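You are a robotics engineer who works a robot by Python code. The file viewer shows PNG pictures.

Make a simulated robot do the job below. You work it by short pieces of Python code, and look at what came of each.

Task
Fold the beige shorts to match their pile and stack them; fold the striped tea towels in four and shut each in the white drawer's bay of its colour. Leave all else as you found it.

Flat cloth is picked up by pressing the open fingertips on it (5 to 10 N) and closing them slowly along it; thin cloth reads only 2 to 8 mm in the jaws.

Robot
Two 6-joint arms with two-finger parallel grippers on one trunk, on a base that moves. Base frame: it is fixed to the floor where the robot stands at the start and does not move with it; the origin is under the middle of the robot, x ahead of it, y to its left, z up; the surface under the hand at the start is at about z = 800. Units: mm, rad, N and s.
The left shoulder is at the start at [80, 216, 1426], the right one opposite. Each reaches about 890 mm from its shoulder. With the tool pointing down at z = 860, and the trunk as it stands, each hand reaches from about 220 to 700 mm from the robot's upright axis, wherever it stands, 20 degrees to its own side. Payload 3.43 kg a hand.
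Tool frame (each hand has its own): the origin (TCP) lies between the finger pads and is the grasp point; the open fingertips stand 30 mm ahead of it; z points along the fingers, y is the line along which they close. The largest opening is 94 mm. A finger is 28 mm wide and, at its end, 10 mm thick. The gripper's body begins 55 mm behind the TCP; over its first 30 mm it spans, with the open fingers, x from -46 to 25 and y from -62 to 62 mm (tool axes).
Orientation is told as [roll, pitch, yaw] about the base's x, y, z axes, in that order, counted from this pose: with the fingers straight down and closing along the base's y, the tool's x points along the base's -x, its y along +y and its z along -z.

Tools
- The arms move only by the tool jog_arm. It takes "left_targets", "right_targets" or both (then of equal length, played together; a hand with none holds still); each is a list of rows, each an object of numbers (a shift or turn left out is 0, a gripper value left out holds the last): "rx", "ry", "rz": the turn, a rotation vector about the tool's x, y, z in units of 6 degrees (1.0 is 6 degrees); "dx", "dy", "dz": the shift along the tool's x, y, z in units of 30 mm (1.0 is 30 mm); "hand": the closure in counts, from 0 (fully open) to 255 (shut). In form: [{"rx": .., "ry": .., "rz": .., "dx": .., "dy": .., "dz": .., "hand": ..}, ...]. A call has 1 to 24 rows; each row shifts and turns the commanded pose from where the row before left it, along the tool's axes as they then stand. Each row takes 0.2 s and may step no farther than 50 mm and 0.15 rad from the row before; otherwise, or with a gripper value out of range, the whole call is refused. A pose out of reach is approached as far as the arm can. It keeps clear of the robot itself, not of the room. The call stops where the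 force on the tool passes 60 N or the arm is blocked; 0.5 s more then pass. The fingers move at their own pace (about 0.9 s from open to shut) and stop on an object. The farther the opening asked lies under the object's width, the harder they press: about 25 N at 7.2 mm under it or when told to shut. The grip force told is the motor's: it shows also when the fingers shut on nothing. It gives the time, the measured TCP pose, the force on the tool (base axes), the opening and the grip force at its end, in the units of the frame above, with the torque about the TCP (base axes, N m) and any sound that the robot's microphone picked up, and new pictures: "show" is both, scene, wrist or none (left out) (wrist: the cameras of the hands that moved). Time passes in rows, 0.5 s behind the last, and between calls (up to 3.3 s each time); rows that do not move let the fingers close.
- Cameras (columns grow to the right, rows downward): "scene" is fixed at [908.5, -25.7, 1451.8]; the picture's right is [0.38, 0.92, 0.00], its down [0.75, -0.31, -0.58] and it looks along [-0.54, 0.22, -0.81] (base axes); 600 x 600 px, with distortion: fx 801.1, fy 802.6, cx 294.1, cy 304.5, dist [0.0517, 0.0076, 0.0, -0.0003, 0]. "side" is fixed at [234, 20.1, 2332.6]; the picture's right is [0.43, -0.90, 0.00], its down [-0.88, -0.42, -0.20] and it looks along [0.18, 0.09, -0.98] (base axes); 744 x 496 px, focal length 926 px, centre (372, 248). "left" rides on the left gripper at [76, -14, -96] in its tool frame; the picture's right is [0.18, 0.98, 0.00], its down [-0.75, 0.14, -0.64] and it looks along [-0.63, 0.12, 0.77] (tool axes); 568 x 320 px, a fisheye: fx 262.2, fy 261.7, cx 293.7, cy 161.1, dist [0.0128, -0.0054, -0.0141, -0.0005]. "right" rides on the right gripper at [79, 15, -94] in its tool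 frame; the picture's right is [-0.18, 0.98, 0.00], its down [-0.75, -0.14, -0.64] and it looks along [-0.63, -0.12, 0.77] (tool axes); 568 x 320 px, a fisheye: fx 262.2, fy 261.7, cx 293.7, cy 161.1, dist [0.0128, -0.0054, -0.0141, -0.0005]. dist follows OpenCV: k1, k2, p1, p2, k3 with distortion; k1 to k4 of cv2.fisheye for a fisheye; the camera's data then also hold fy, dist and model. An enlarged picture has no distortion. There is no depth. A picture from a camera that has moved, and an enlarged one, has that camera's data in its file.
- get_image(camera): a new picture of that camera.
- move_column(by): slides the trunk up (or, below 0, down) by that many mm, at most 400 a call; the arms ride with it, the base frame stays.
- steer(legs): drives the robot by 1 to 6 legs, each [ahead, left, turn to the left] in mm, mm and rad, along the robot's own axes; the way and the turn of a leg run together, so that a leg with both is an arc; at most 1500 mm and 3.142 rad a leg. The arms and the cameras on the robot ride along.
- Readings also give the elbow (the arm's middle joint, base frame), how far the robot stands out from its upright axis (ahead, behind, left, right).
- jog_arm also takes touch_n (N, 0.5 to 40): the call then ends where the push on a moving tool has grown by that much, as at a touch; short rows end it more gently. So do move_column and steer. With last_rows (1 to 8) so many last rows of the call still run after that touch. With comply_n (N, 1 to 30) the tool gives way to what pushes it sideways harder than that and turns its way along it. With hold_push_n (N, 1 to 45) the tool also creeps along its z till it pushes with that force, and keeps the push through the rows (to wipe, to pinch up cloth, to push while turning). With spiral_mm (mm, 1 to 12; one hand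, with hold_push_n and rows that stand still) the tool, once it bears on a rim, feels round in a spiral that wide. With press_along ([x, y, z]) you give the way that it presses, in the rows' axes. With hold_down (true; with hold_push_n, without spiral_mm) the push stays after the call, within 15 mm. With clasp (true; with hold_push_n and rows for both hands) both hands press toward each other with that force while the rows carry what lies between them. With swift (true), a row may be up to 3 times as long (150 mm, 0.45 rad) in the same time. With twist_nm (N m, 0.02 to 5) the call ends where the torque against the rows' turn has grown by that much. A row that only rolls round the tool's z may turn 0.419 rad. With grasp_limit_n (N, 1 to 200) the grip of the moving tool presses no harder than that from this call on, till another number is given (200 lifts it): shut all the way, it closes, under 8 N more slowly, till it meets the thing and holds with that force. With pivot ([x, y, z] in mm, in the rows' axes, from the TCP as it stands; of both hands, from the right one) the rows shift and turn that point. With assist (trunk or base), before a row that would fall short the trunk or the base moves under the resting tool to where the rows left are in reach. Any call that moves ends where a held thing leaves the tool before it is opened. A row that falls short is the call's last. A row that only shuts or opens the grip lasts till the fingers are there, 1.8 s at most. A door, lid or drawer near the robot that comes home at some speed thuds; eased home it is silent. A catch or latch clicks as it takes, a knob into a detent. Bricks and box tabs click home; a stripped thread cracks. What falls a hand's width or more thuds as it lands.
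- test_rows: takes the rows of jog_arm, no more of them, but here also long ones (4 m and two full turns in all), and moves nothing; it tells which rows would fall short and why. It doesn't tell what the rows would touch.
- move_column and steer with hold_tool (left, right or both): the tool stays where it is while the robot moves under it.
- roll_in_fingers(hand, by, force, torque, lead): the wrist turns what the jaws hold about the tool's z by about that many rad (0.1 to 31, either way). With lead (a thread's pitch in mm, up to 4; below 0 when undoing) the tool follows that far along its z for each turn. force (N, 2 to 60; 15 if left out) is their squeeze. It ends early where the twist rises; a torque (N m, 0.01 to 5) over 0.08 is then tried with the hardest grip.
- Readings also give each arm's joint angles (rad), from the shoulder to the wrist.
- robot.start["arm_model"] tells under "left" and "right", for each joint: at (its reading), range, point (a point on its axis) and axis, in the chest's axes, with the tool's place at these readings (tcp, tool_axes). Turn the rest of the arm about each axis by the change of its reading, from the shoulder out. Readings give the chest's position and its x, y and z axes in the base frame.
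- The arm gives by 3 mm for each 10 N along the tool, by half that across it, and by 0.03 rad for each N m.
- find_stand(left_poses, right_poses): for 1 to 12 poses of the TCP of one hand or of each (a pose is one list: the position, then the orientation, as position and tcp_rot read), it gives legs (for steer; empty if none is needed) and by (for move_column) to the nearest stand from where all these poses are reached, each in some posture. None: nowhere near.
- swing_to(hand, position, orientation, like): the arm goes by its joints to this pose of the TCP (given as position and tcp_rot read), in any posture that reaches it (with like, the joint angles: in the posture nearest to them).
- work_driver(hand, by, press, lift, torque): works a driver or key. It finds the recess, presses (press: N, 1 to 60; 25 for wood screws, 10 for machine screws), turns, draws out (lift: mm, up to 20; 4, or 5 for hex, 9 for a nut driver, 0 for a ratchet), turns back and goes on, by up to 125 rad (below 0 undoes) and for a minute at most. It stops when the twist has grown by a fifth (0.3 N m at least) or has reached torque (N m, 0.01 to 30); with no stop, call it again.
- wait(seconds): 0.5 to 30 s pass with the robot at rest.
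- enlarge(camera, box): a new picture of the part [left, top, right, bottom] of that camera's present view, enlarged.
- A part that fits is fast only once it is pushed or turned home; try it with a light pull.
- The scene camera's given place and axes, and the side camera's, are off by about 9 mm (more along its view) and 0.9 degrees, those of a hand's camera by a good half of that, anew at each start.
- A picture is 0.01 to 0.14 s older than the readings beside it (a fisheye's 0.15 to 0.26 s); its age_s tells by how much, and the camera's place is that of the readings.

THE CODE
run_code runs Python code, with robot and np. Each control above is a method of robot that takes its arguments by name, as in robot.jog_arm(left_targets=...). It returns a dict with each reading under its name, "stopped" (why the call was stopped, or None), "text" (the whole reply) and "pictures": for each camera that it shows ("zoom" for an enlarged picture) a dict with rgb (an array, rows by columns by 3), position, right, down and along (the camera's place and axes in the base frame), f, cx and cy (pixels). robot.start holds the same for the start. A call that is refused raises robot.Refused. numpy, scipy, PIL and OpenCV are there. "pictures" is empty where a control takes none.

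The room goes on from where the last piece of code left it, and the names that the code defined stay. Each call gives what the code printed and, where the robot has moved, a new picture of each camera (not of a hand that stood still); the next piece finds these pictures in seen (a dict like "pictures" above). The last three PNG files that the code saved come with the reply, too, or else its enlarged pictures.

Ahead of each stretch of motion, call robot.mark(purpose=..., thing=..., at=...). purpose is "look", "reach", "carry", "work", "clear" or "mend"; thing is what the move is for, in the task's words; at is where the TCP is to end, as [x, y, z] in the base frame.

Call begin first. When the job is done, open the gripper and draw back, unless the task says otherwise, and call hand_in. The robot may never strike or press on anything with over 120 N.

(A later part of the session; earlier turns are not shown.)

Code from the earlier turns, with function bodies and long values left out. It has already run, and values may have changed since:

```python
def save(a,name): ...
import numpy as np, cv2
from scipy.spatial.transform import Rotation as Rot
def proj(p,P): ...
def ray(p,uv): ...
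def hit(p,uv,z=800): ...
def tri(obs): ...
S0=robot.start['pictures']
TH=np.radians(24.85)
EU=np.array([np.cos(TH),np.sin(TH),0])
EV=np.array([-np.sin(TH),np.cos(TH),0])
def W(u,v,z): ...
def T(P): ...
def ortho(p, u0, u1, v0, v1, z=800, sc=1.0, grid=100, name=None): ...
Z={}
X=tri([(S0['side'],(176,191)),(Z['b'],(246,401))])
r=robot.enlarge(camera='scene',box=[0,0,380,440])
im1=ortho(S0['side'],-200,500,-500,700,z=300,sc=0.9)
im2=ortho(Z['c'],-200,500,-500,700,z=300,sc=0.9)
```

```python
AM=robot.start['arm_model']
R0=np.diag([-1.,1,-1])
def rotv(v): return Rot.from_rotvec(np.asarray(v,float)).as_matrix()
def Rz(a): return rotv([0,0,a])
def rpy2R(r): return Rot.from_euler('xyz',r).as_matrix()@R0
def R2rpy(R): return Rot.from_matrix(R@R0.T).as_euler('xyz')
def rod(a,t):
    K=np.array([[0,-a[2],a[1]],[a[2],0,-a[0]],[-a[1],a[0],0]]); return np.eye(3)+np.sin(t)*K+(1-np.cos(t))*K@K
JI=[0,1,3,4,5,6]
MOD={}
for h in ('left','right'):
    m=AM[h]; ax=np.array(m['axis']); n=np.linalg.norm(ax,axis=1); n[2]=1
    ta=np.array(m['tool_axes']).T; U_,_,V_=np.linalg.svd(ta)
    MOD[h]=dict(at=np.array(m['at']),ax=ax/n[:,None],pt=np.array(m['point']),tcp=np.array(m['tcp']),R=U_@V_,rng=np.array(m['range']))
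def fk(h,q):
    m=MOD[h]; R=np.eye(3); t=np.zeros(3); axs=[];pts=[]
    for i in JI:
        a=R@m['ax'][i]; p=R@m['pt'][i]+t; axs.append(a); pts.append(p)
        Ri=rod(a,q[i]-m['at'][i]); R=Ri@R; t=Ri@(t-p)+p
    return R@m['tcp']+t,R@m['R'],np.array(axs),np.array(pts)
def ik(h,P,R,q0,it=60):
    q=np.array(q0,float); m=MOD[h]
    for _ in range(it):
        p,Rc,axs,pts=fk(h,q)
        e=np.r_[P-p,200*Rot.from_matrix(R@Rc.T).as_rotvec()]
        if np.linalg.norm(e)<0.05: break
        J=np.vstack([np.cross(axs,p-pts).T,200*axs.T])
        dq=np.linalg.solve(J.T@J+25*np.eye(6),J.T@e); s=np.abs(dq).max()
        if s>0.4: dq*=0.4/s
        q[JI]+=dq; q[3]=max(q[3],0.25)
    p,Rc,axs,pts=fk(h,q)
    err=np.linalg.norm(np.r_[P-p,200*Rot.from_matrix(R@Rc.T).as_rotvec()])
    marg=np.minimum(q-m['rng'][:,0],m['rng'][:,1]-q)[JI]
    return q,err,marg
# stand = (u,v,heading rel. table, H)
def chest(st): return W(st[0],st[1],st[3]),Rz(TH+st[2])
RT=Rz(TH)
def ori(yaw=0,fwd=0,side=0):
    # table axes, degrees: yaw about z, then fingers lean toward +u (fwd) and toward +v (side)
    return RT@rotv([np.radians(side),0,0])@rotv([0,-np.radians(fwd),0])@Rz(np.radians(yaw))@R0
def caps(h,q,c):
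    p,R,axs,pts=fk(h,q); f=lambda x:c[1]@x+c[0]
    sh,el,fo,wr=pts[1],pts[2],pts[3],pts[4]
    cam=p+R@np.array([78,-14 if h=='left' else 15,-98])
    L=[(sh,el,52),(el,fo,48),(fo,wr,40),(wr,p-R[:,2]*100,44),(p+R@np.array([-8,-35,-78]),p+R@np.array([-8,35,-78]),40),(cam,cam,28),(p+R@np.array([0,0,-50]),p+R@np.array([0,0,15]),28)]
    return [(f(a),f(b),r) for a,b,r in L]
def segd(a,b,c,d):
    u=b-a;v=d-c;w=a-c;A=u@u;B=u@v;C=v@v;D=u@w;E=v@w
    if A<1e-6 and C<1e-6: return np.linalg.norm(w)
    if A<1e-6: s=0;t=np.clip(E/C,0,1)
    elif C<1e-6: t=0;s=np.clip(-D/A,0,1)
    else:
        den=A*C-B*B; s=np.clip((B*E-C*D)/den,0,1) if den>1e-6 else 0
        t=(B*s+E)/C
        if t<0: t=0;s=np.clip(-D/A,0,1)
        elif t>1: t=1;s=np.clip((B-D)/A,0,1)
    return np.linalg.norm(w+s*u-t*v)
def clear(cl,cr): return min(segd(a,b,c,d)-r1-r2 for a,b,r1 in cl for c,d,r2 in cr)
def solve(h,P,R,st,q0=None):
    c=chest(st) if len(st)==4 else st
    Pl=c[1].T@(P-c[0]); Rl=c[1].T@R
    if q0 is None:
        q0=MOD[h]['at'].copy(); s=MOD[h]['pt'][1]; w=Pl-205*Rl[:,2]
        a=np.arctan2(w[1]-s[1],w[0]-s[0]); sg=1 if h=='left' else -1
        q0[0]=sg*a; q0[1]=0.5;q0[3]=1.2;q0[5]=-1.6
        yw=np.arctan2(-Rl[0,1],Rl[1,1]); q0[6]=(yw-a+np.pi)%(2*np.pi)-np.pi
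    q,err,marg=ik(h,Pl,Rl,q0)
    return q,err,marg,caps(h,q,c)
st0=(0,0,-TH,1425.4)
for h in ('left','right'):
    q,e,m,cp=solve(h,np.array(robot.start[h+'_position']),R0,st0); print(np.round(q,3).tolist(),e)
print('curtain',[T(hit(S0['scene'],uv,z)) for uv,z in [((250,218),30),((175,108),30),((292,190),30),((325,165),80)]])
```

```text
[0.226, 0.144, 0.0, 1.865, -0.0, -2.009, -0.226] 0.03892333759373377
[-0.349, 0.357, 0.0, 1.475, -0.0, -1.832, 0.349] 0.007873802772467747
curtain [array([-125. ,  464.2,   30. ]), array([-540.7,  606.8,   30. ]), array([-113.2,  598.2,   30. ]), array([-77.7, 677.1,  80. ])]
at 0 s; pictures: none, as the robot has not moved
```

```python
import itertools
def tip(u,v,z,R):  # TCP for the fingertip middle at (u,v,z), lowest finger edge at z
    return W(u,v,z+14*abs(R[2,0]))-30*R[:,2]
def ev(st,PL,RL,PR,RR):
    ql,el,ml,cl=solve('left',PL,RL,st); qr,er,mr,cr=solve('right',PR,RR,st)
    return max(el,er),min(ml.min(),mr.min()),min(ql[3],qr[3]),clear(cl,cr),ql,qr,cl,cr
for phase,(wv,hv) in [('start',(-45,78)),('end',(-390,-512))]:
    res=[]
    for ub,vb,hd,H,tl in itertools.product([80,120],range(-350,201,50),[-25,-35,-45],[1300,1350],[15,25]):
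        st=(ub,vb,np.radians(hd),H)
        RL=ori(0,tl); RR=ori(0,0 if phase=='end' else 10)
        s=T(chest(st)[0]+chest(st)[1]@MOD['left']['pt'][1])
        PL=tip(912,wv,800,RL); PR=tip(475,hv,800,RR)
        if np.linalg.norm(T(PL-205*RL[:,2])-s)>672: continue
        e,m,q3,c,*_=ev(st,PL,RL,PR,RR)
        if e<1 and m>0.02 and c>15: res.append((ub,vb,hd,H,tl,round(m,2),round(q3,2),round(c)))
    print(phase,len(res)); 
    for r_ in res: print(r_)
```

```text
start 42
(80, -200, -25, 1300, 15, np.float64(0.26), np.float64(0.29), 28)
(80, -150, -25, 1300, 15, np.float64(0.5), np.float64(0.66), 41)
(80, -150, -25, 1350, 25, np.float64(0.54), np.float64(0.63), 30)
(80, -150, -35, 1300, 15, np.float64(0.43), np.float64(0.67), 29)
(80, -150, -45, 1300, 15, np.float64(0.31), np.float64(0.39), 33)
(80, -100, -25, 1350, 25, np.float64(0.56), np.float64(0.66), 29)
(80, -100, -35, 1300, 15, np.float64(0.47), np.float64(0.89), 16)
(80, -100, -35, 1350, 15, np.float64(0.49), np.float64(0.65), 61)
(80, -100, -45, 1300, 15, np.float64(0.37), np.float64(0.85), 23)
(80, -100, -45, 1350, 15, np.float64(0.37), np.float64(0.58), 51)
(80, -50, -45, 1350, 15, np.float64(0.44), np.float64(0.82), 39)
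(80, 0, -35, 1300, 15, np.float64(0.33), np.float64(0.69), 15)
(80, 0, -45, 1350, 15, np.float64(0.51), np.float64(0.73), 40)
(80, 100, -35, 1300, 25, np.float64(0.27), np.float64(0.6), 16)
(80, 100, -45, 1300, 15, np.float64(0.31), np.float64(0.64), 29)
(80, 100, -45, 1350, 25, np.float64(0.46), np.float64(0.69), 24)
(120, -200, -25, 1300, 15, np.float64(0.44), np.float64(0.72), 22)
(120, -200, -35, 1300, 15, np.float64(0.33), np.float64(0.48), 26)
(120, -150, -25, 1300, 15, np.float64(0.42), np.float64(1.01), 16)
(120, -150, -25, 1350, 15, np.float64(0.49), np.float64(0.81), 50)
(120, -150, -35, 1300, 15, np.float64(0.38), np.float64(0.92), 21)
(120, -150, -35, 1350, 15, np.float64(0.38), np.float64(0.7), 44)
(120, -150, -45, 1300, 15, np.float64(0.27), np.float64(0.8), 37)
(120, -150, -45, 1350, 15, np.float64(0.27), np.float64(0.49), 51)
(120, -150, -45, 1350, 25, np.float64(0.27), np.float64(0.49), 22)
(120, -100, -25, 1350, 15, np.float64(0.48), np.float64(0.75), 43)
(120, -100, -35, 1350, 15, np.float64(0.44), np.float64(0.99), 30)
(120, -100, -45, 1300, 15, np.float64(0.33), np.float64(1.07), 17)
(120, -100, -45, 1350, 15, np.float64(0.33), np.float64(0.88), 36)
(120, -50, -25, 1350, 15, np.float64(0.42), np.float64(0.62), 51)
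(120, -50, -35, 1350, 15, np.float64(0.47), np.float64(0.92), 23)
(120, -50, -45, 1350, 15, np.float64(0.39), np.float64(1.1), 19)
(120, 0, -35, 1350, 15, np.float64(0.42), np.float64(0.82), 31)
(120, 50, -35, 1350, 15, np.float64(0.39), np.float64(0.64), 55)
(120, 50, -45, 1350, 15, np.float64(0.43), np.float64(0.93), 23)
(120, 100, -35, 1300, 15, np.float64(0.22), np.float64(0.69), 37)
(120, 100, -35, 1350, 25, np.float64(0.37), np.float64(0.72), 32)
(120, 100, -45, 1350, 15, np.float64(0.41), np.float64(0.77), 46)
(120, 150, -35, 1300, 25, np.float64(0.21), np.float64(0.72), 30)
(120, 150, -45, 1300, 15, np.float64(0.24), np.float64(0.79), 38)
(120, 150, -45, 1350, 25, np.float64(0.39), np.float64(0.81), 32)
(120, 200, -45, 1300, 25, np.float64(0.24), np.float64(0.8), 37)
end 50
(80, -350, -25, 1300, 25, np.float64(0.06), np.float64(0.67), 137)
(80, -350, -35, 1300, 15, np.float64(0.1), np.float64(0.7), 132)
(80, -350, -35, 1300, 25, np.float64(0.1), np.float64(0.98), 124)
(80, -350, -35, 1350, 25, np.float64(0.25), np.float64(0.76), 130)
(80, -350, -45, 1300, 15, np.float64(0.16), np.float64(0.95), 112)
(80, -350, -45, 1300, 25, np.float64(0.16), np.float64(1.16), 105)
(80, -350, -45, 1350, 15, np.float64(0.3), np.float64(0.74), 123)
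(80, -350, -45, 1350, 25, np.float64(0.3), np.float64(0.98), 110)
(80, -300, -35, 1300, 25, np.float64(0.1), np.float64(0.84), 148)
(80, -300, -45, 1300, 15, np.float64(0.15), np.float64(0.84), 139)
(80, -300, -45, 1300, 25, np.float64(0.15), np.float64(1.07), 130)
(80, -300, -45, 1350, 25, np.float64(0.3), np.float64(0.88), 137)
(80, -250, -35, 1300, 25, np.float64(0.1), np.float64(0.63), 169)
(80, -250, -45, 1300, 15, np.float64(0.16), np.float64(0.67), 168)
(80, -250, -45, 1300, 25, np.float64(0.16), np.float64(0.94), 154)
(80, -250, -45, 1350, 25, np.float64(0.31), np.float64(0.71), 160)
(80, -200, -45, 1300, 25, np.float64(0.17), np.float64(0.75), 177)
(120, -350, -25, 1300, 15, np.float64(0.03), np.float64(0.75), 148)
(120, -350, -25, 1300, 25, np.float64(0.03), np.float64(1.0), 138)
(120, -350, -25, 1350, 25, np.float64(0.18), np.float64(0.79), 144)
(120, -350, -35, 1300, 15, np.float64(0.06), np.float64(1.03), 133)
(120, -350, -35, 1300, 25, np.float64(0.06), np.float64(1.21), 120)
(120, -350, -35, 1350, 15, np.float64(0.21), np.float64(0.83), 140)
(120, -350, -35, 1350, 25, np.float64(0.21), np.float64(1.04), 132)
(120, -350, -45, 1300, 15, np.float64(0.1), np.float64(1.2), 113)
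(120, -350, -45, 1300, 25, np.float64(0.1), np.float64(1.36), 99)
(120, -350, -45, 1350, 15, np.float64(0.25), np.float64(1.04), 119)
(120, -350, -45, 1350, 25, np.float64(0.25), np.float64(1.21), 115)
(120, -300, -25, 1300, 25, np.float64(0.03), np.float64(0.85), 162)
(120, -300, -35, 1300, 15, np.float64(0.06), np.float64(0.9), 160)
(120, -300, -35, 1300, 25, np.float64(0.06), np.float64(1.11), 144)
(120, -300, -35, 1350, 15, np.float64(0.21), np.float64(0.67), 171)
(120, -300, -35, 1350, 25, np.float64(0.21), np.float64(0.92), 156)
(120, -300, -45, 1300, 15, np.float64(0.1), np.float64(1.12), 143)
(120, -300, -45, 1300, 25, np.float64(0.1), np.float64(1.28), 127)
(120, -300, -45, 1350, 15, np.float64(0.24), np.float64(0.94), 148)
(120, -300, -45, 1350, 25, np.float64(0.24), np.float64(1.12), 143)
(120, -250, -25, 1300, 25, np.float64(0.03), np.float64(0.61), 182)
(120, -250, -35, 1300, 15, np.float64(0.06), np.float64(0.71), 187)
(120, -250, -35, 1300, 25, np.float64(0.06), np.float64(0.96), 167)
(120, -250, -35, 1350, 25, np.float64(0.21), np.float64(0.74), 176)
(120, -250, -45, 1300, 15, np.float64(0.1), np.float64(0.99), 172)
(120, -250, -45, 1300, 25, np.float64(0.1), np.float64(1.18), 151)
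(120, -250, -45, 1350, 15, np.float64(0.25), np.float64(0.79), 178)
(120, -250, -45, 1350, 25, np.float64(0.25), np.float64(1.0), 166)
(120, -200, -35, 1300, 25, np.float64(0.06), np.float64(0.75), 190)
(120, -200, -45, 1300, 15, np.float64(0.11), np.float64(0.82), 196)
(120, -200, -45, 1300, 25, np.float64(0.11), np.float64(1.03), 173)
(120, -200, -45, 1350, 25, np.float64(0.26), np.float64(0.83), 185)
(120, -150, -45, 1300, 25, np.float64(0.13), np.float64(0.83), 195)
at 0 s; pictures: none, as the robot has not moved
```

```python
def plane(p,a,b):
    n=np.cross(ray(p,a),ray(p,b)); n/=np.linalg.norm(n); return n,n@p['position']
def line_at(pls,z):
    A=np.array([n[:2] for n,d in pls]); b=np.array([d-n[2]*z for n,d in pls]); return np.linalg.lstsq(A,b,rcond=None)[0]
sc=Z['s']
cand_s={'s1':((72,0),(253,400)),'s2':((168,0),(238,270)),'s3':((192,0),(277,380))}
cand_d={'d1':((331,417),(272,496)),'d2':((331,417),(329,496))}
for a in cand_s:
    for b in cand_d:
        pls=[plane(sc,*cand_s[a]),plane(S0['side'],*cand_d[b])]
        print(a,b,[line_at(pls,z) for z in (300,720,800,1200)])
cand_e={'e1':((556,203),(458,0)),'e2':((563,198),(504,0))}
for a in cand_s:
    for b in cand_e:
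        pls=[plane(sc,*cand_s[a]),plane(Z['e'],*cand_e[b])]
        print(a,b,[line_at(pls,z) for z in (300,720,800,1200)])
r=robot.enlarge(camera='right',box=[200,0,400,20]); Z['f']=r['pictures']['zoom']; save(255*(Z['f']['rgb']/255.)**0.6,'z1.png');print(r['text'])
r=robot.enlarge(camera='right',box=[0,0,568,320]); Z['g']=r['pictures']['zoom']; save(255*(Z['g']['rgb']/255.)**0.6,'z2.png');print(r['text'])
```

```text
s1 d1 [array([277.5, 107.4]), array([431.1,  56.6]), array([460.4,  46.9]), array([606.7,  -1.6])]
s1 d2 [array([205.8, 105.2]), array([122.8,  47.2]), array([107. ,  36.1]), array([ 28. , -19.1])]
s2 d1 [array([408.7,  80.9]), array([385.6,  65.7]), array([381.2,  62.9]), array([359.2,  48.4])]
s2 d2 [array([204.2, 104.5]), array([208.4,  86.2]), array([209.2,  82.7]), array([213.2,  65.2])]
s3 d1 [array([392.4,  84.2]), array([254.5,  92.2]), array([228.3,  93.7]), array([ 97. , 101.3])]
s3 d2 [array([216.6, 110.1]), array([229.7,  95.9]), array([232.2,  93.1]), array([244.6,  79.5])]
s1 e1 [array([217. , 105.6]), array([129.1,  47.4]), array([112.4,  36.3]), array([ 28.7, -19.1])]
s1 e2 [array([207.1, 105.3]), array([-15.4,  43. ]), array([-57.8,  31.1]), array([-269.6,  -28.2])]
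s2 e1 [array([214.5, 103.3]), array([177.2,  89.8]), array([170.1,  87.2]), array([134.6,  74.3])]
s2 e2 [array([205.4, 104.4]), array([95.1, 99.3]), array([74.1, 98.3]), array([-31. ,  93.4])]
s3 e1 [array([221.4, 109.4]), array([190.6, 101.6]), array([184.8, 100.1]), array([155.5,  92.7])]
s3 e2 [array([216.6, 110.1]), array([120.1, 112. ]), array([101.7, 112.4]), array([  9.8, 114.2])]
2.33 times; it has an f, cx and cy of its own
0.50 times; it has an f, cx and cy of its own
at 0 s; pictures: z1.png, z2.png
```

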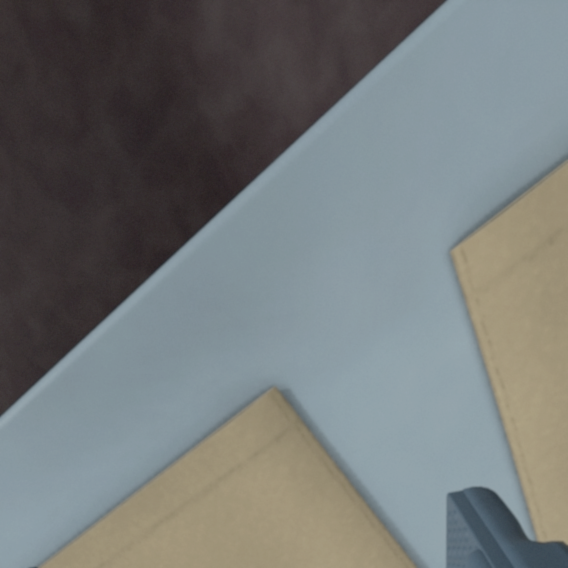

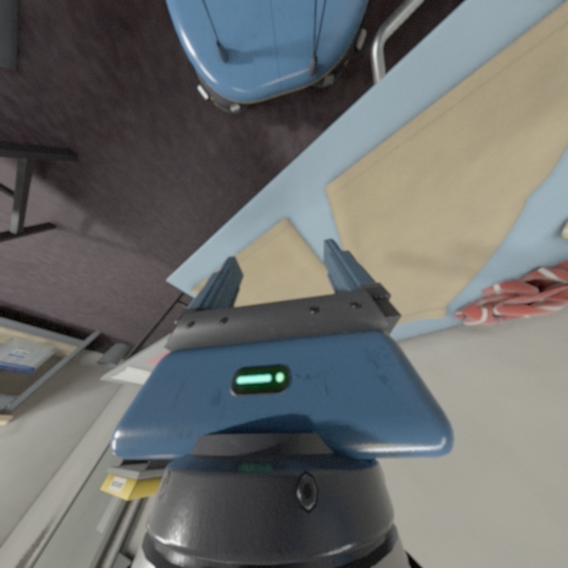

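```python
def tipP(u,v,z,R):  # TCP so that the fingertips' middle is at (u,v) and their lowest edge at z (closed fingers)
    return W(u,v,z+14*abs(R[2,0])+10*abs(R[2,1]))-30*R[:,2]
def fold1(s,f0,f1,sR,sL,VC=-215,rw=140,rh=262):
    x=np.cos(np.pi*s); 
    hh=lambda r: 0.62*r*(1-abs(x)**1.6)
    ss=np.clip(s/0.45,0,1); ss=ss*ss*(3-2*ss)
    RL=ori(0,f0+(f1-f0)*s,sL*s); RR=ori(0,f0,sR*ss)
    return tipP(912,VC+rw*x,802+hh(rw),RL),RL,tipP(472,VC+rh*x,802+hh(rh),RR),RR
res=[]
import time; t0=time.time()
for vb,hd,H,f0,sR in itertools.product([-80,-120,-160,-200],[-35,-45,-55],[1300,1340],[5],[25,40]):
    st=(110,vb,np.radians(hd),H); ok=True; cm=1e9; mm=9; q3=9; ql=qr=None
    for s in [1,0,0.15,0.25,0.35,0.5,0.75]:
        PL,RL,PR,RR=fold1(s,f0,25,sR,0)
        e,m,q3_,c,*_=ev(st,PL,RL,PR,RR)
        if e>1: ok=False;break
        cm=min(cm,c);mm=min(mm,m);q3=min(q3,q3_)
    if ok: print(vb,hd,H,f0,sR,'clear',round(cm),'marg',round(float(mm),2),'elbow',round(float(q3),2))
print(time.time()-t0)
```

```text
-80 -45 1300 5 25 clear -31 marg -0.19 elbow 0.49
-80 -45 1300 5 40 clear -30 marg -0.09 elbow 0.49
-80 -55 1300 5 25 clear -43 marg -0.15 elbow 0.87
-80 -55 1300 5 40 clear -34 marg -0.06 elbow 0.63
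-80 -55 1340 5 25 clear -29 marg -0.06 elbow 0.68
-120 -45 1300 5 25 clear -46 marg -0.16 elbow 0.78
-120 -45 1300 5 40 clear -31 marg -0.04 elbow 0.78
-120 -45 1340 5 25 clear -30 marg -0.06 elbow 0.55
-120 -45 1340 5 40 clear -5 marg 0.04 elbow 0.55
-120 -55 1300 5 25 clear -63 marg -0.12 elbow 0.88
-120 -55 1300 5 40 clear -37 marg -0.02 elbow 0.86
-120 -55 1340 5 25 clear -44 marg -0.03 elbow 0.7
-120 -55 1340 5 40 clear -24 marg 0.06 elbow 0.63
-160 -35 1300 5 25 clear -49 marg -0.15 elbow 0.63
-160 -35 1300 5 40 clear -25 marg -0.05 elbow 0.63
-160 -45 1300 5 25 clear -65 marg -0.12 elbow 0.77
-160 -45 1300 5 40 clear -40 marg -0.01 elbow 0.77
-160 -45 1340 5 25 clear -43 marg -0.02 elbow 0.54
-160 -45 1340 5 40 clear -24 marg 0.07 elbow 0.54
-160 -55 1300 5 25 clear -63 marg -0.09 elbow 0.62
-160 -55 1300 5 40 clear -57 marg 0.02 elbow 0.62
-200 -35 1300 5 25 clear -65 marg -0.11 elbow 0.62
-200 -35 1300 5 40 clear -42 marg -0.01 elbow 0.62
0.7634322643280029
at 0 s; pictures: none, as the robot has not moved
```

```python
from scipy.optimize import minimize, differential_evolution
def sm(x): x=np.clip(x,0,1); return x*x*(3-2*x)
def fold1(s,x,VC=-215,rw=140,rh=262):
    vb,hd,H,f0,f1,sR,tR,fR,yR,hk=x
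    c=np.cos(np.pi*s)
    hh=lambda r: hk*r*(1-abs(c)**1.6)
    ss=sm(s/tR)
    RL=ori(0,f0+(f1-f0)*s,0); RR=ori(0,f0+(fR-f0)*ss*(1-sm((s-0.5)/0.5)),sR*ss)
    return tipP(912,VC+rw*c,802+hh(rw),RL),RL,tipP(472,VC+rh*c,802+hh(rh),RR),RR
def cost(x,verbose=False):
    st=(115,x[0],np.radians(x[1]),x[2]); cm=1e9; mm=9; q3=9; em=0
    for s in [1,0,0.12,0.22,0.3,0.38,0.5,0.62,0.75]:
        e,m,q3_,c,*_=ev(st,*fold1(s,x))
        if verbose: print(s,round(e,1),round(float(m),2),round(float(q3_),2),round(c))
        cm=min(cm,c);mm=min(mm,m);q3=min(q3,q3_);em=max(em,e)
        if e>5: return 1000+e
    return -min(cm,mm*400,(q3-0.45)*150)
t0=time.time()
r=differential_evolution(cost,[(-200,-40),(-55,-30),(1280,1380),(0,10),(15,32),(20,50),(0.25,0.5),(-20,30),(0,0.1),(0.45,0.6)],maxiter=22,popsize=8,seed=1,polish=False)
print(time.time()-t0,np.round(r.x,2).tolist(),r.fun); cost(r.x,True); XF=r.x
```

```text
39.64606785774231 [-111.21, -50.12, 1356.68, 3.99, 31.47, 38.03, 0.26, 29.8, 0.04, 0.56] -43.277096360371665
1 0.0 0.29 0.75 253
0 0.0 0.33 0.74 66
0.12 0.0 0.4 0.98 49
0.22 0.0 0.52 1.1 74
0.3 0.0 0.49 1.18 50
0.38 0.0 0.47 1.24 45
0.5 0.0 0.49 1.26 87
0.62 0.0 0.36 1.16 151
0.75 0.0 0.24 0.99 213
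at 0 s; pictures: none, as the robot has not moved
```

```python
from scipy.interpolate import CubicSpline, PchipInterpolator
from scipy.spatial.transform import Slerp, RotationSpline
last=dict(robot.start)
def upd(r):
    global last
    for k,v in r.items():
        if k not in ('pictures',): last[k]=v
    return r
def pose(h): return np.array(last[h+'_position'],float),rpy2R(last[h+'_tcp_rot'])
def chest_now():
    A=np.array(last['chest axes']).T; U_,_,V_=np.linalg.svd(A); return np.array(last['chest position'],float),U_@V_
def stand_now():
    c=chest_now(); t=T(c[0]); return (t[0],t[1],np.arctan2(c[1][1,0],c[1][0,0])-TH,t[2])
def ang(h):
    R=RT.T@pose(h)[1]; z=R[:,2]
    side=np.degrees(np.arctan2(z[1],-z[2])); fwd=np.degrees(np.arcsin(z[0]))
    M=(RT.T@ori(0,fwd,side)).T@R; yaw=-np.degrees(np.arctan2(M[1,0],M[0,0]))
    return np.array([yaw,fwd,side])
def rep(r=None):
    if r is not None: print('stopped:',r.get('stopped'))
    s=stand_now(); print('t',last['time_s'],'stand u %.0f v %.0f hd %.1f H %.0f'%(s[0],s[1],np.degrees(s[2]),s[3]))
    for h in ('left','right'):
        P,R=pose(h); print(h,'tip',T(P+30*R[:,2]),'ang',ang(h),'F',T(last[h+'_contact_force']),'open',last[h+'_opening'],'grip',last[h+'_grip_force'],'q',last[h+'_joint angles'])
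def leg_to(u,v,hd):
    s=stand_now(); d=Rz(s[2])[:2,:2].T@np.array([u-s[0],v-s[1]]); th=np.radians(hd)-s[2]
    if abs(th)>1e-3:
        V=np.array([[np.sin(th),-(1-np.cos(th))],[1-np.cos(th),np.sin(th)]])/th; d=np.linalg.solve(V,d)
    return [float(d[0]),float(d[1]),float(th)]
def cnt(o): return float(np.clip(255*(1-o/94.),0,255))
def mkrows(P0,R0_,poses,opens=None):
    rows=[];P,R=P0,R0_
    for i,(Pn,Rn) in enumerate(poses):
        d=R.T@(Pn-P)/30; rv=np.degrees(Rot.from_matrix(R.T@Rn).as_rotvec())/6
        row=dict(dx=float(d[0]),dy=float(d[1]),dz=float(d[2]),rx=float(rv[0]),ry=float(rv[1]),rz=float(rv[2]))
        if opens is not None and opens[i] is not None: row['hand']=int(round(cnt(opens[i])))
        rows.append(row);P,R=Pn,Rn
    return rows
def mark(purpose,thing,P): robot.mark(purpose=purpose,thing=thing,at=[round(float(x),1) for x in P])
lg=leg_to(112,-111,-50); print(lg)
mark('reach','beige shorts',W(912,-50,870))
r=upd(robot.steer(legs=[lg])); print(r['text'])
r=upd(robot.move_column(by=float(1357-stand_now()[3]))); rep(r)
```

```text
[157.39143675521743, -20.412081673503653, -0.43895029687657405]
time_s: 2.3
left_position: [694.2, 25.9, 968.9]
left_tcp_rot: [0.0, -0.002, -0.44]
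left_contact_force: [-0.8, 1.5, -0.8]
left_moment: [-0.13, 0.01, 0.16]
left_opening: 94.1
left_grip_force: 0.0
left_joint angles: [0.227, 0.143, 0.0, 1.868, 0.0, -2.011, -0.227]
left_elbow: [398.0, 89.0, 1072.0]
right_position: [603.3, -324.9, 941.2]
right_tcp_rot: [0.0, -0.002, -0.44]
right_contact_force: [-1.1, -1.2, 0.8]
right_moment: [0.28, -0.22, -0.01]
right_opening: 94.1
right_grip_force: 0.1
right_joint angles: [-0.349, 0.356, 0.0, 1.478, 0.0, -1.834, 0.349]
right_elbow: [289.0, -297.0, 1099.0]
trunk travel left (down, up): [-757.0, 83.0]
robot x, y, heading: [149.1, -52.8, -0.44]
stands out: [580.0, 390.0, 370.0, 380.0]
chest position: [147.1, -51.9, 1425.5]
chest axes: [[0.9048, -0.4258, 0.001], [0.4258, 0.9048, -0.0006], [-0.0006, 0.001, 1.0]]
stopped: None
t 3.7 stand u 112 v -111 hd -50.0 H 1358
left tip [ 640.8 -269.   870.5] ang [-50.1   0.    0. ] F [0.8 2.6 0. ] open 94.1 grip 0.1 q [0.227, 0.141, 0.0, 1.868, 0.0, -2.011, -0.227]
right tip [ 411.2 -549.6  842.3] ang [-50.1   0.    0. ] F [-1.2  1.1 -0.2] open 94.1 grip 0.0 q [-0.349, 0.356, 0.0, 1.478, 0.0, -1.833, 0.349]
at 4 s; pictures: scene, right, left, side
```

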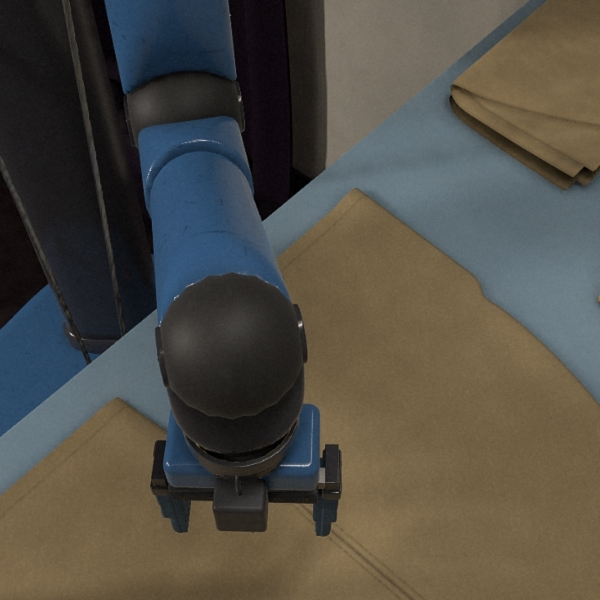

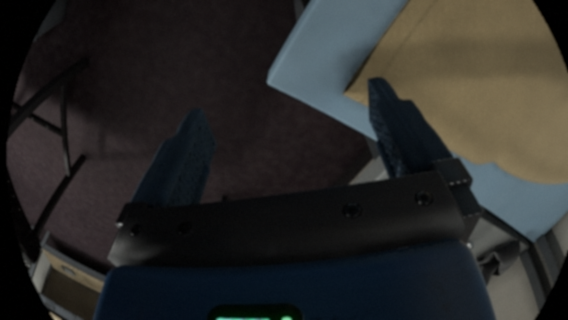

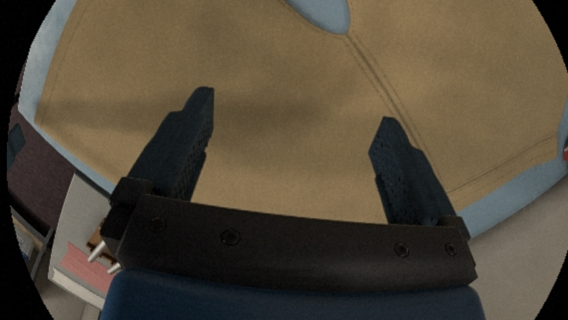

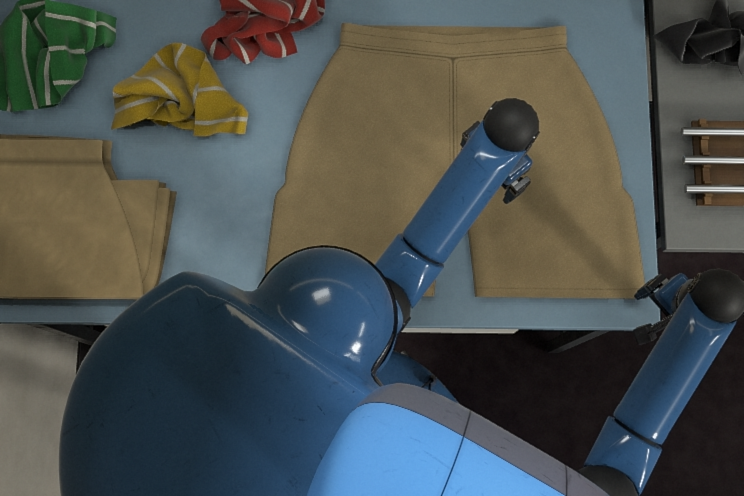

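```python
S1=dict(seen)
r=robot.enlarge(camera='left',box=[200,0,480,200]); Z['l1']=r['pictures']['zoom']
r=robot.enlarge(camera='right',box=[240,20,420,150]); Z['r1']=r['pictures']['zoom']
a=ortho(Z['l1'],560,960,-420,20,sc=1.4,grid=50); b=ortho(S0['side'],560,960,-420,20,sc=1.4,grid=50)
save(np.hstack([a,b]),'o1.png')
a=ortho(Z['r1'],370,570,-600,-400,sc=3,grid=50); b=ortho(S0['side'],370,570,-600,-400,sc=3,grid=50)
save(np.hstack([a,b]),'o2.png')
a=ortho(S0['scene'],370,760,-300,140,sc=1.4,grid=50); b=ortho(Z['a'],370,760,-300,140,sc=1.4,grid=50)
save(np.hstack([a,b]),'o3.png')
```

```text
at 4 s; pictures: o1.png, o2.png, o3.png
```

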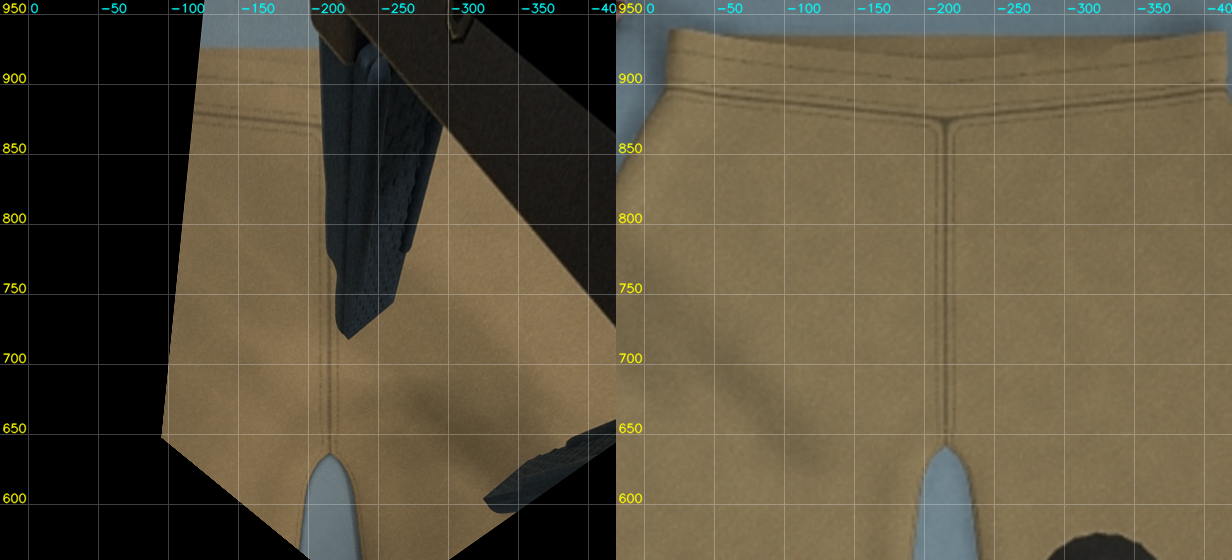

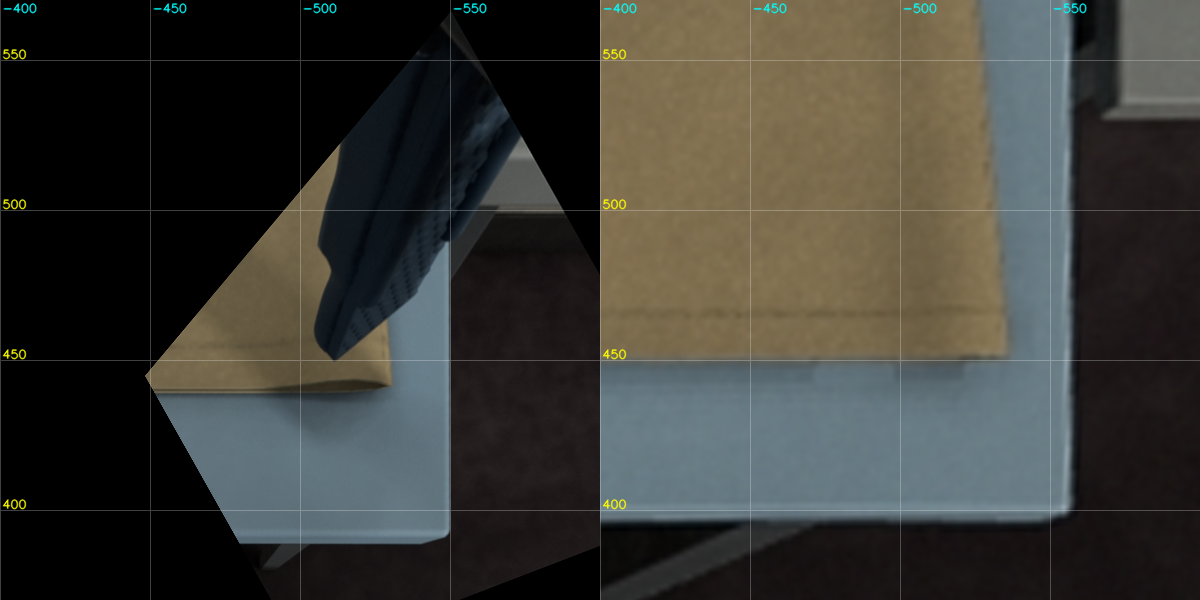

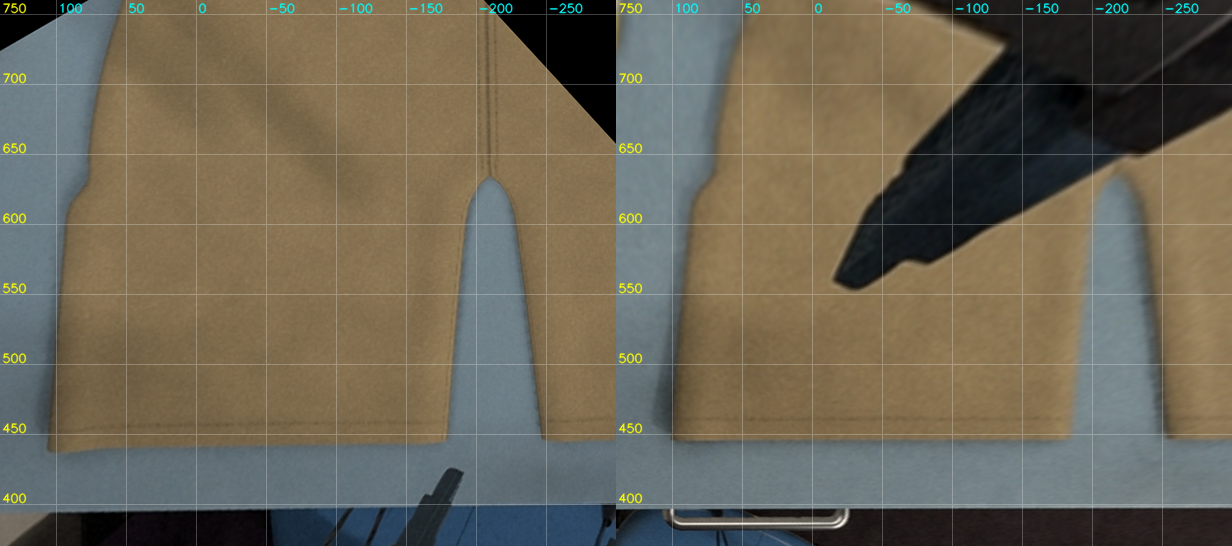

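```python
def tipnow(h):
    P,R=pose(h); return np.r_[T(P+30*R[:,2]),ang(h)]
def X2pose(x):
    R=ori(x[3],x[4],x[5]); return W(x[0],x[1],x[2])-30*R[:,2],R
def ease(n,a=0.25,b=0.3):
    t=(np.arange(400)+0.5)/400; v=np.minimum(1,np.minimum(t/max(a,1e-6),(1-t)/max(b,1e-6))); v=np.sin(v*np.pi/2)
    s=np.r_[0,np.cumsum(v)]; s/=s[-1]; return np.interp(np.arange(1,n+1)/n,np.linspace(0,1,401),s)
def plan(left=None,right=None,n=None,ts=None,ol=None,orr=None,a=0.25,b=0.3,vmax=42,wmax=0.13,ow=(0,0.7)):
    # waypoints: [u,v,z,yaw,fwd,side] of the fingertips' middle, table axes
    hs={h:np.array([tipnow(h)]+[list(w) for w in ws],float) for h,ws in (('left',left),('right',right)) if ws is not None}
    fs={}
    same=len(set(len(x) for x in hs.values()))==1
    def seglen(X): return np.maximum(np.linalg.norm(np.diff(X[:,:3],axis=0),axis=1),np.linalg.norm(np.diff(X[:,3:],axis=0),axis=1)*5.5)+1e-3
    for h,X in hs.items():
        if ts is not None: t=np.r_[0,ts[h] if isinstance(ts,dict) else ts]
        else:
            L=np.max([seglen(Y) for Y in hs.values()],axis=0) if same else seglen(X); t=np.r_[0,np.cumsum(L)]/L.sum()
        fs[h]=PchipInterpolator(t,X,axis=0)
    for m in ([n] if n else range(2,49)):
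        s=ease(m,a,b); out={h:[X2pose(f(x)) for x in s] for h,f in fs.items()}
        mx=mw=0
        for h in out:
            ps=[pose(h)]+out[h]
            mx=max(mx,max(np.linalg.norm(q[0]-p[0]) for p,q in zip(ps,ps[1:]))); mw=max(mw,max(Rot.from_matrix(p[1].T@q[1]).magnitude() for p,q in zip(ps,ps[1:])))
        if mx<=vmax and mw<=wmax: break
    pl=dict(poses=out,n=m,mx=mx,mw=mw,rows={})
    for h,o in (('left',ol),('right',orr)):
        if h in out:
            ops=None
            if o is not None:
                o0=last[h+'_opening']; tt=np.clip((np.arange(1,m+1)/m-ow[0])/(ow[1]-ow[0]),0,1)
                ops=[None if t_<=0 else o0+(o-o0)*t_ for t_ in tt]
            pl['rows'][h]=mkrows(*pose(h),out[h],ops)
    return pl
WALLV,WALLU=605,1005
def check(pl,verbose=False,test=True,c=None):
    c=c or chest_now(); q={h:np.array(last[h+'_joint angles']) for h in ('left','right')}
    cp={h:caps(h,q[h],c) for h in q}; cm=1e9; W_={h:dict(err=0,marg=9,elbow=9,wrist=9,wallv=1e9,wallu=1e9,lowarm=1e9,dq=0) for h in pl['poses']}
    for i in range(pl['n']):
        for h in pl['poses']:
            qn,e,m,cp[h]=solve(h,*pl['poses'][h][i],c,q[h]); w=W_[h]
            w['dq']=max(w['dq'],np.abs(qn-q[h]).max()); q[h]=qn
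            w['err']=max(w['err'],e); w['marg']=min(w['marg'],m.min()); w['elbow']=min(w['elbow'],qn[3]); w['wrist']=min(w['wrist'],abs(qn[5]))
            w['wallv']=min(w['wallv'],min(WALLV-max(a@EV,b@EV)-r for a,b,r in cp[h])); w['wallu']=min(w['wallu'],min(WALLU-max(a@EU,b@EU)-r for a,b,r in cp[h]))
            w['lowarm']=min(w['lowarm'],min(min(a[2],b[2])-r for a,b,r in cp[h][:6]))
        cl=clear(cp['left'],cp['right']); cm=min(cm,cl)
        if verbose: print(i,round(cl),{h:np.round(q[h],2).tolist() for h in pl['poses']})
    print('rows',pl['n'],'step %.0f turn %.2f'%(pl['mx'],pl['mw']),'clear %.0f'%cm)
    for h,w in W_.items(): print(' ',h,{k:round(float(v),2) for k,v in w.items()},np.round(q[h],2).tolist())
    if test and pl['n']<=24:
        r=robot.test_rows(**{h+'_targets':rw for h,rw in pl['rows'].items()}); print('  test:',r['text'])
    return cm,W_
def run(pl,**kw):
    n=pl['n']; k=int(np.ceil(n/24)); cuts=np.round(np.linspace(0,n,k+1)).astype(int)
    for i,j in zip(cuts,cuts[1:]):
        r=upd(robot.jog_arm(**{h+'_targets':rw[i:j] for h,rw in pl['rows'].items()},**kw))
        if r.get('stopped'): break
    return r
pl=plan(left=[[800,-130,885,-20,2,0],[908,-46,835,0,4,0]],right=[[455,-250,850,-25,15,10],[464,73,835,0,4,0]],ol=46,orr=46,ts={'left':[0.4,1],'right':[0.5,1]})
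check(pl,True);
```

```text
0 217 {'left': [0.24, 0.15, 0.0, 1.86, -0.0, -2.01, -0.23], 'right': [-0.35, 0.35, 0.0, 1.49, 0.01, -1.83, 0.35]}
1 223 {'left': [0.29, 0.16, 0.0, 1.86, -0.0, -2.01, -0.23], 'right': [-0.37, 0.33, 0.0, 1.53, 0.04, -1.83, 0.35]}
2 233 {'left': [0.35, 0.18, 0.0, 1.84, -0.0, -2.01, -0.22], 'right': [-0.41, 0.29, 0.0, 1.58, 0.08, -1.82, 0.36]}
3 246 {'left': [0.43, 0.21, 0.0, 1.81, -0.01, -2.0, -0.22], 'right': [-0.45, 0.25, 0.0, 1.63, 0.13, -1.81, 0.37]}
4 240 {'left': [0.5, 0.25, 0.0, 1.76, -0.01, -1.99, -0.21], 'right': [-0.52, 0.21, 0.0, 1.69, 0.16, -1.78, 0.39]}
5 219 {'left': [0.57, 0.29, 0.0, 1.71, -0.01, -1.97, -0.19], 'right': [-0.59, 0.18, 0.0, 1.73, 0.19, -1.75, 0.42]}
6 196 {'left': [0.62, 0.33, 0.0, 1.66, -0.01, -1.95, -0.17], 'right': [-0.67, 0.15, 0.0, 1.76, 0.19, -1.71, 0.45]}
7 166 {'left': [0.66, 0.36, 0.0, 1.6, -0.01, -1.93, -0.15], 'right': [-0.75, 0.13, 0.0, 1.78, 0.19, -1.68, 0.48]}
8 136 {'left': [0.69, 0.4, 0.0, 1.55, -0.01, -1.91, -0.13], 'right': [-0.85, 0.13, 0.0, 1.78, 0.17, -1.65, 0.51]}
9 108 {'left': [0.72, 0.43, 0.0, 1.49, -0.01, -1.88, -0.11], 'right': [-0.94, 0.14, 0.0, 1.77, 0.15, -1.63, 0.55]}
10 85 {'left': [0.75, 0.46, 0.0, 1.43, -0.01, -1.85, -0.09], 'right': [-1.04, 0.15, 0.0, 1.75, 0.12, -1.62, 0.59]}
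11 66 {'left': [0.77, 0.49, 0.0, 1.37, -0.01, -1.81, -0.07], 'right': [-1.14, 0.19, 0.0, 1.7, 0.09, -1.61, 0.62]}
12 56 {'left': [0.8, 0.52, 0.0, 1.3, -0.0, -1.77, -0.05], 'right': [-1.23, 0.24, 0.0, 1.64, 0.05, -1.6, 0.65]}
13 32 {'left': [0.81, 0.55, 0.0, 1.24, -0.0, -1.73, -0.03], 'right': [-1.32, 0.3, 0.0, 1.55, 0.02, -1.6, 0.67]}
14 16 {'left': [0.83, 0.58, 0.0, 1.17, -0.0, -1.69, -0.01], 'right': [-1.4, 0.38, 0.0, 1.43, -0.01, -1.59, 0.69]}
15 14 {'left': [0.84, 0.6, 0.0, 1.11, -0.0, -1.64, 0.0], 'right': [-1.46, 0.47, 0.0, 1.28, -0.03, -1.58, 0.7]}
16 25 {'left': [0.85, 0.62, 0.0, 1.06, -0.0, -1.61, 0.01], 'right': [-1.51, 0.57, 0.0, 1.12, -0.04, -1.56, 0.7]}
17 40 {'left': [0.85, 0.63, 0.0, 1.03, -0.0, -1.58, 0.02], 'right': [-1.55, 0.66, 0.0, 0.96, -0.04, -1.53, 0.71]}
18 52 {'left': [0.85, 0.63, 0.0, 1.01, -0.0, -1.57, 0.02], 'right': [-1.57, 0.73, 0.0, 0.83, -0.04, -1.49, 0.71]}
19 56 {'left': [0.85, 0.63, 0.0, 1.0, -0.0, -1.56, 0.02], 'right': [-1.58, 0.75, 0.0, 0.78, -0.05, -1.48, 0.71]}
rows 20 step 41 turn 0.09 clear 14
  left {'err': 0.05, 'marg': -0.0, 'elbow': 1.0, 'wrist': 1.56, 'wallv': 576.0, 'wallu': 56.56, 'lowarm': 903.3, 'dq': 0.08} [0.85, 0.63, 0.0, 1.0, -0.0, -1.56, 0.02]
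  right {'err': 0.04, 'marg': 0.17, 'elbow': 0.78, 'wrist': 1.48, 'wallv': 457.0, 'wallu': 500.55, 'lowarm': 903.3, 'dq': 0.16} [-1.58, 0.75, 0.0, 0.78, -0.05, -1.48, 0.71]
  test: right hand would fall short: row 11, 12, 13, 14, 15, 16, 17, 18, 19, 20 (row 11: the arm would meet the robot's body; short by 20.0 mm and 0.035 rad; no clear posture reaches the last pose from here; it does with the base -318.0 mm ahead and 318.0 to the left; with assist the robot looks for a place from which the rows are in reach)
at 4 s; pictures: scene, side
```

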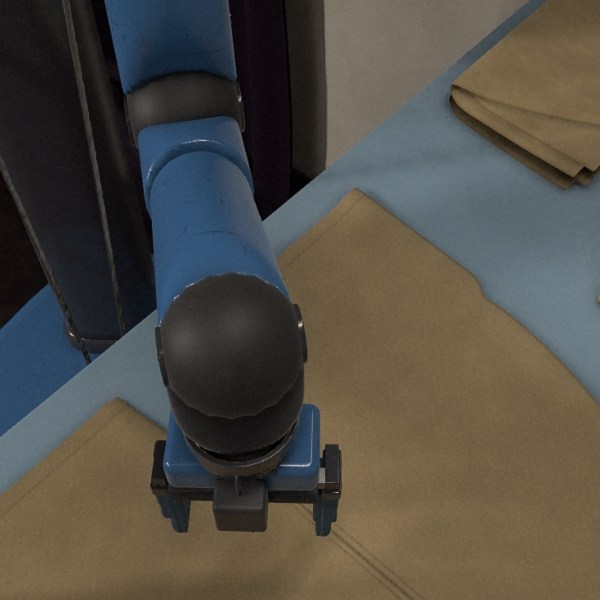

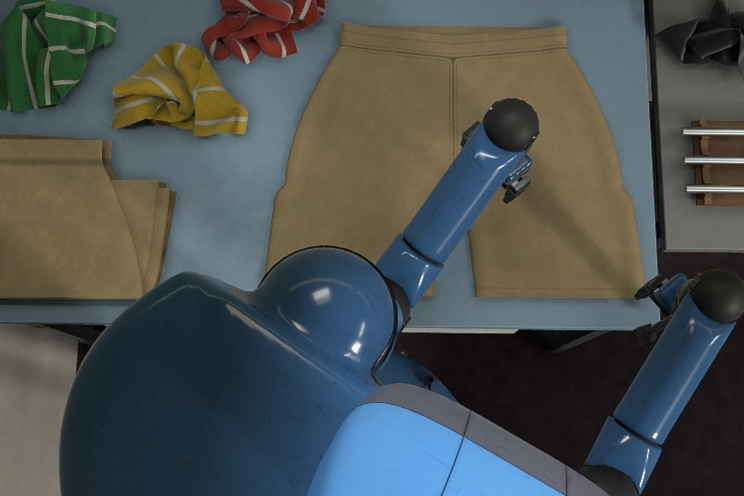

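```python
import re
def test_q(h,qt,nseg=12):
    c=chest_now(); q0=np.array(last[h+'_joint angles']); ps=[]
    for s in np.linspace(0,1,nseg+1)[1:]:
        p,R,_,_=fk(h,q0+(np.array(qt)-q0)*s); ps.append((c[1]@p+c[0],c[1]@R))
    return robot.test_rows(**{h+'_targets':mkrows(*pose(h),ps)})
def probe(h,q2,q4,sg):
    c=chest_now(); q0=np.array(last[h+'_joint angles']); ps=[]
    qa=np.array([q0[0],q2,0,q4,0,-(q2+q4),q0[6]]); qs=[q0+(qa-q0)*s for s in (0.33,0.66,1)]
    ys=np.linspace(0.5,1.85,21)*sg
    for y in ys: qq=qa.copy(); qq[0]=y; qs.append(qq)
    for qq in qs:
        p,R,_,_=fk(h,qq); ps.append((c[1]@p+c[0],c[1]@R))
    t=robot.test_rows(**{h+'_targets':mkrows(*pose(h),ps)})['text']
    m=re.search(r'\(row (\d+): ([^;]*);',t)
    return (round(float(qs[int(m.group(1))-1][0]),2),m.group(2)) if m else t
for q2,q4 in [(-0.3,2.0),(0,1.9),(0.2,1.6),(0.4,1.4),(0.6,1.1),(0.8,0.8),(1.0,0.8)]:
    print(q2,q4,probe('right',q2,q4,-1))
```

```text
-0.3 2.0 (-1.11, "the arm would meet the robot's body")
0 1.9 (-1.11, "the arm would meet the robot's body")
0.2 1.6 (-1.04, "the arm would meet the robot's body")
0.4 1.4 (-1.04, "the arm would meet the robot's body")
0.6 1.1 (-0.91, 'the arm would meet the other arm')
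0.8 0.8 (-0.84, 'the arm would meet the other arm')
1.0 0.8 (-0.84, 'the arm would meet the other arm')
at 4 s; pictures: scene, side
```

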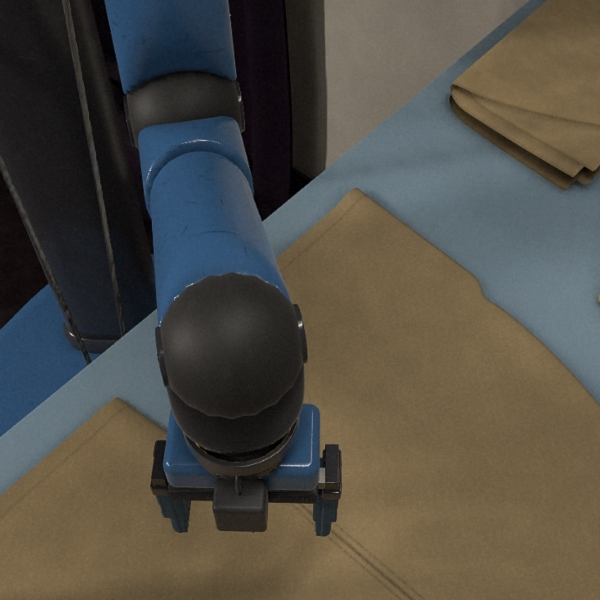

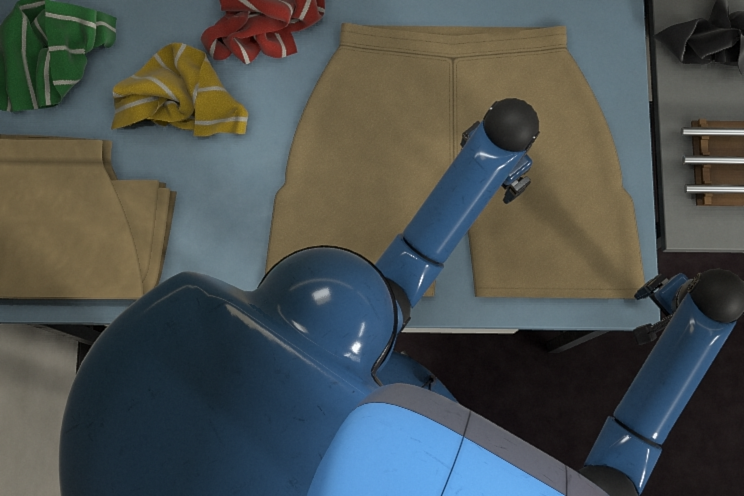

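```python
def ev2(st,xl,xr):
    e,m,q3,c,ql,qr,cl,cr=ev(st,*X2pose(xl),*X2pose(xr))
    inw=max(-ql[0],-qr[0])
    return e,m,min(ql[3],qr[3]),c,inw,ql,qr
def phases(x):
    vb,hd,H,f0,fl,fe,frl,sr,L=x
    A=(124,vb,np.radians(hd),H); B=(124,vb-L,np.radians(hd),H)
    return [(A,[906,-46,835,0,f0,0],[464,73,835,0,f0,0]),(A,[906,-46,800,0,f0,0],[464,73,800,0,f0,0]),(A,[906,-69,800,0,f0,0],[464,50,800,0,f0,0]),
      (A,[906,-85,840,0,(f0+fl)/2,0],[468,-20,880,0,(f0+frl)/2,sr/2]),
      (A,[906,-213+L/2,875,0,fl,0],[470,-213+L/2,950,0,frl,sr]),
      (B,[906,-357,808,0,fe,0],[464,-478,808,0,f0,sr]),(B,[906,-410,812,0,fe,0],[464,-535,812,0,f0,sr])]
def cost(x,verbose=False):
    sc=1e9
    for st,xl,xr in phases(x):
        e,m,q3,c,inw,ql,qr=ev2(st,xl,xr)
        if verbose: print(round(e,1),round(float(m),2),round(float(q3),2),round(c),round(float(inw),2))
        if e>3: return 1000+e
        sc=min(sc,c,m*500,(q3-0.42)*200,(1.0-inw)*500)
    return -min(sc,25)*2+x[3]+0.1*x[5]+0.02*x[8]
r=differential_evolution(cost,[(40,160),(-38,-15),(1240,1350),(8,28),(20,45),(25,48),(10,45),(0,35),(180,240)],maxiter=30,popsize=8,seed=1,polish=False)
print(np.round(r.x,1).tolist(),r.fun); cost(r.x,True); XF=r.x
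```

```text
[155.3, -36.4, 1254.8, 12.6, 36.6, 47.1, 43.3, 7.4, 234.2] 32.294174327010175
0.0 0.01 0.76 47 1.01
0.0 0.11 0.63 64 1.01
0.0 0.11 0.39 90 0.95
0.0 0.16 0.89 79 0.74
0.0 0.07 1.11 126 0.43
0.0 0.05 0.87 195 0.13
0.0 0.05 0.4 210 0.2
at 4 s; pictures: none, as the robot has not moved
```

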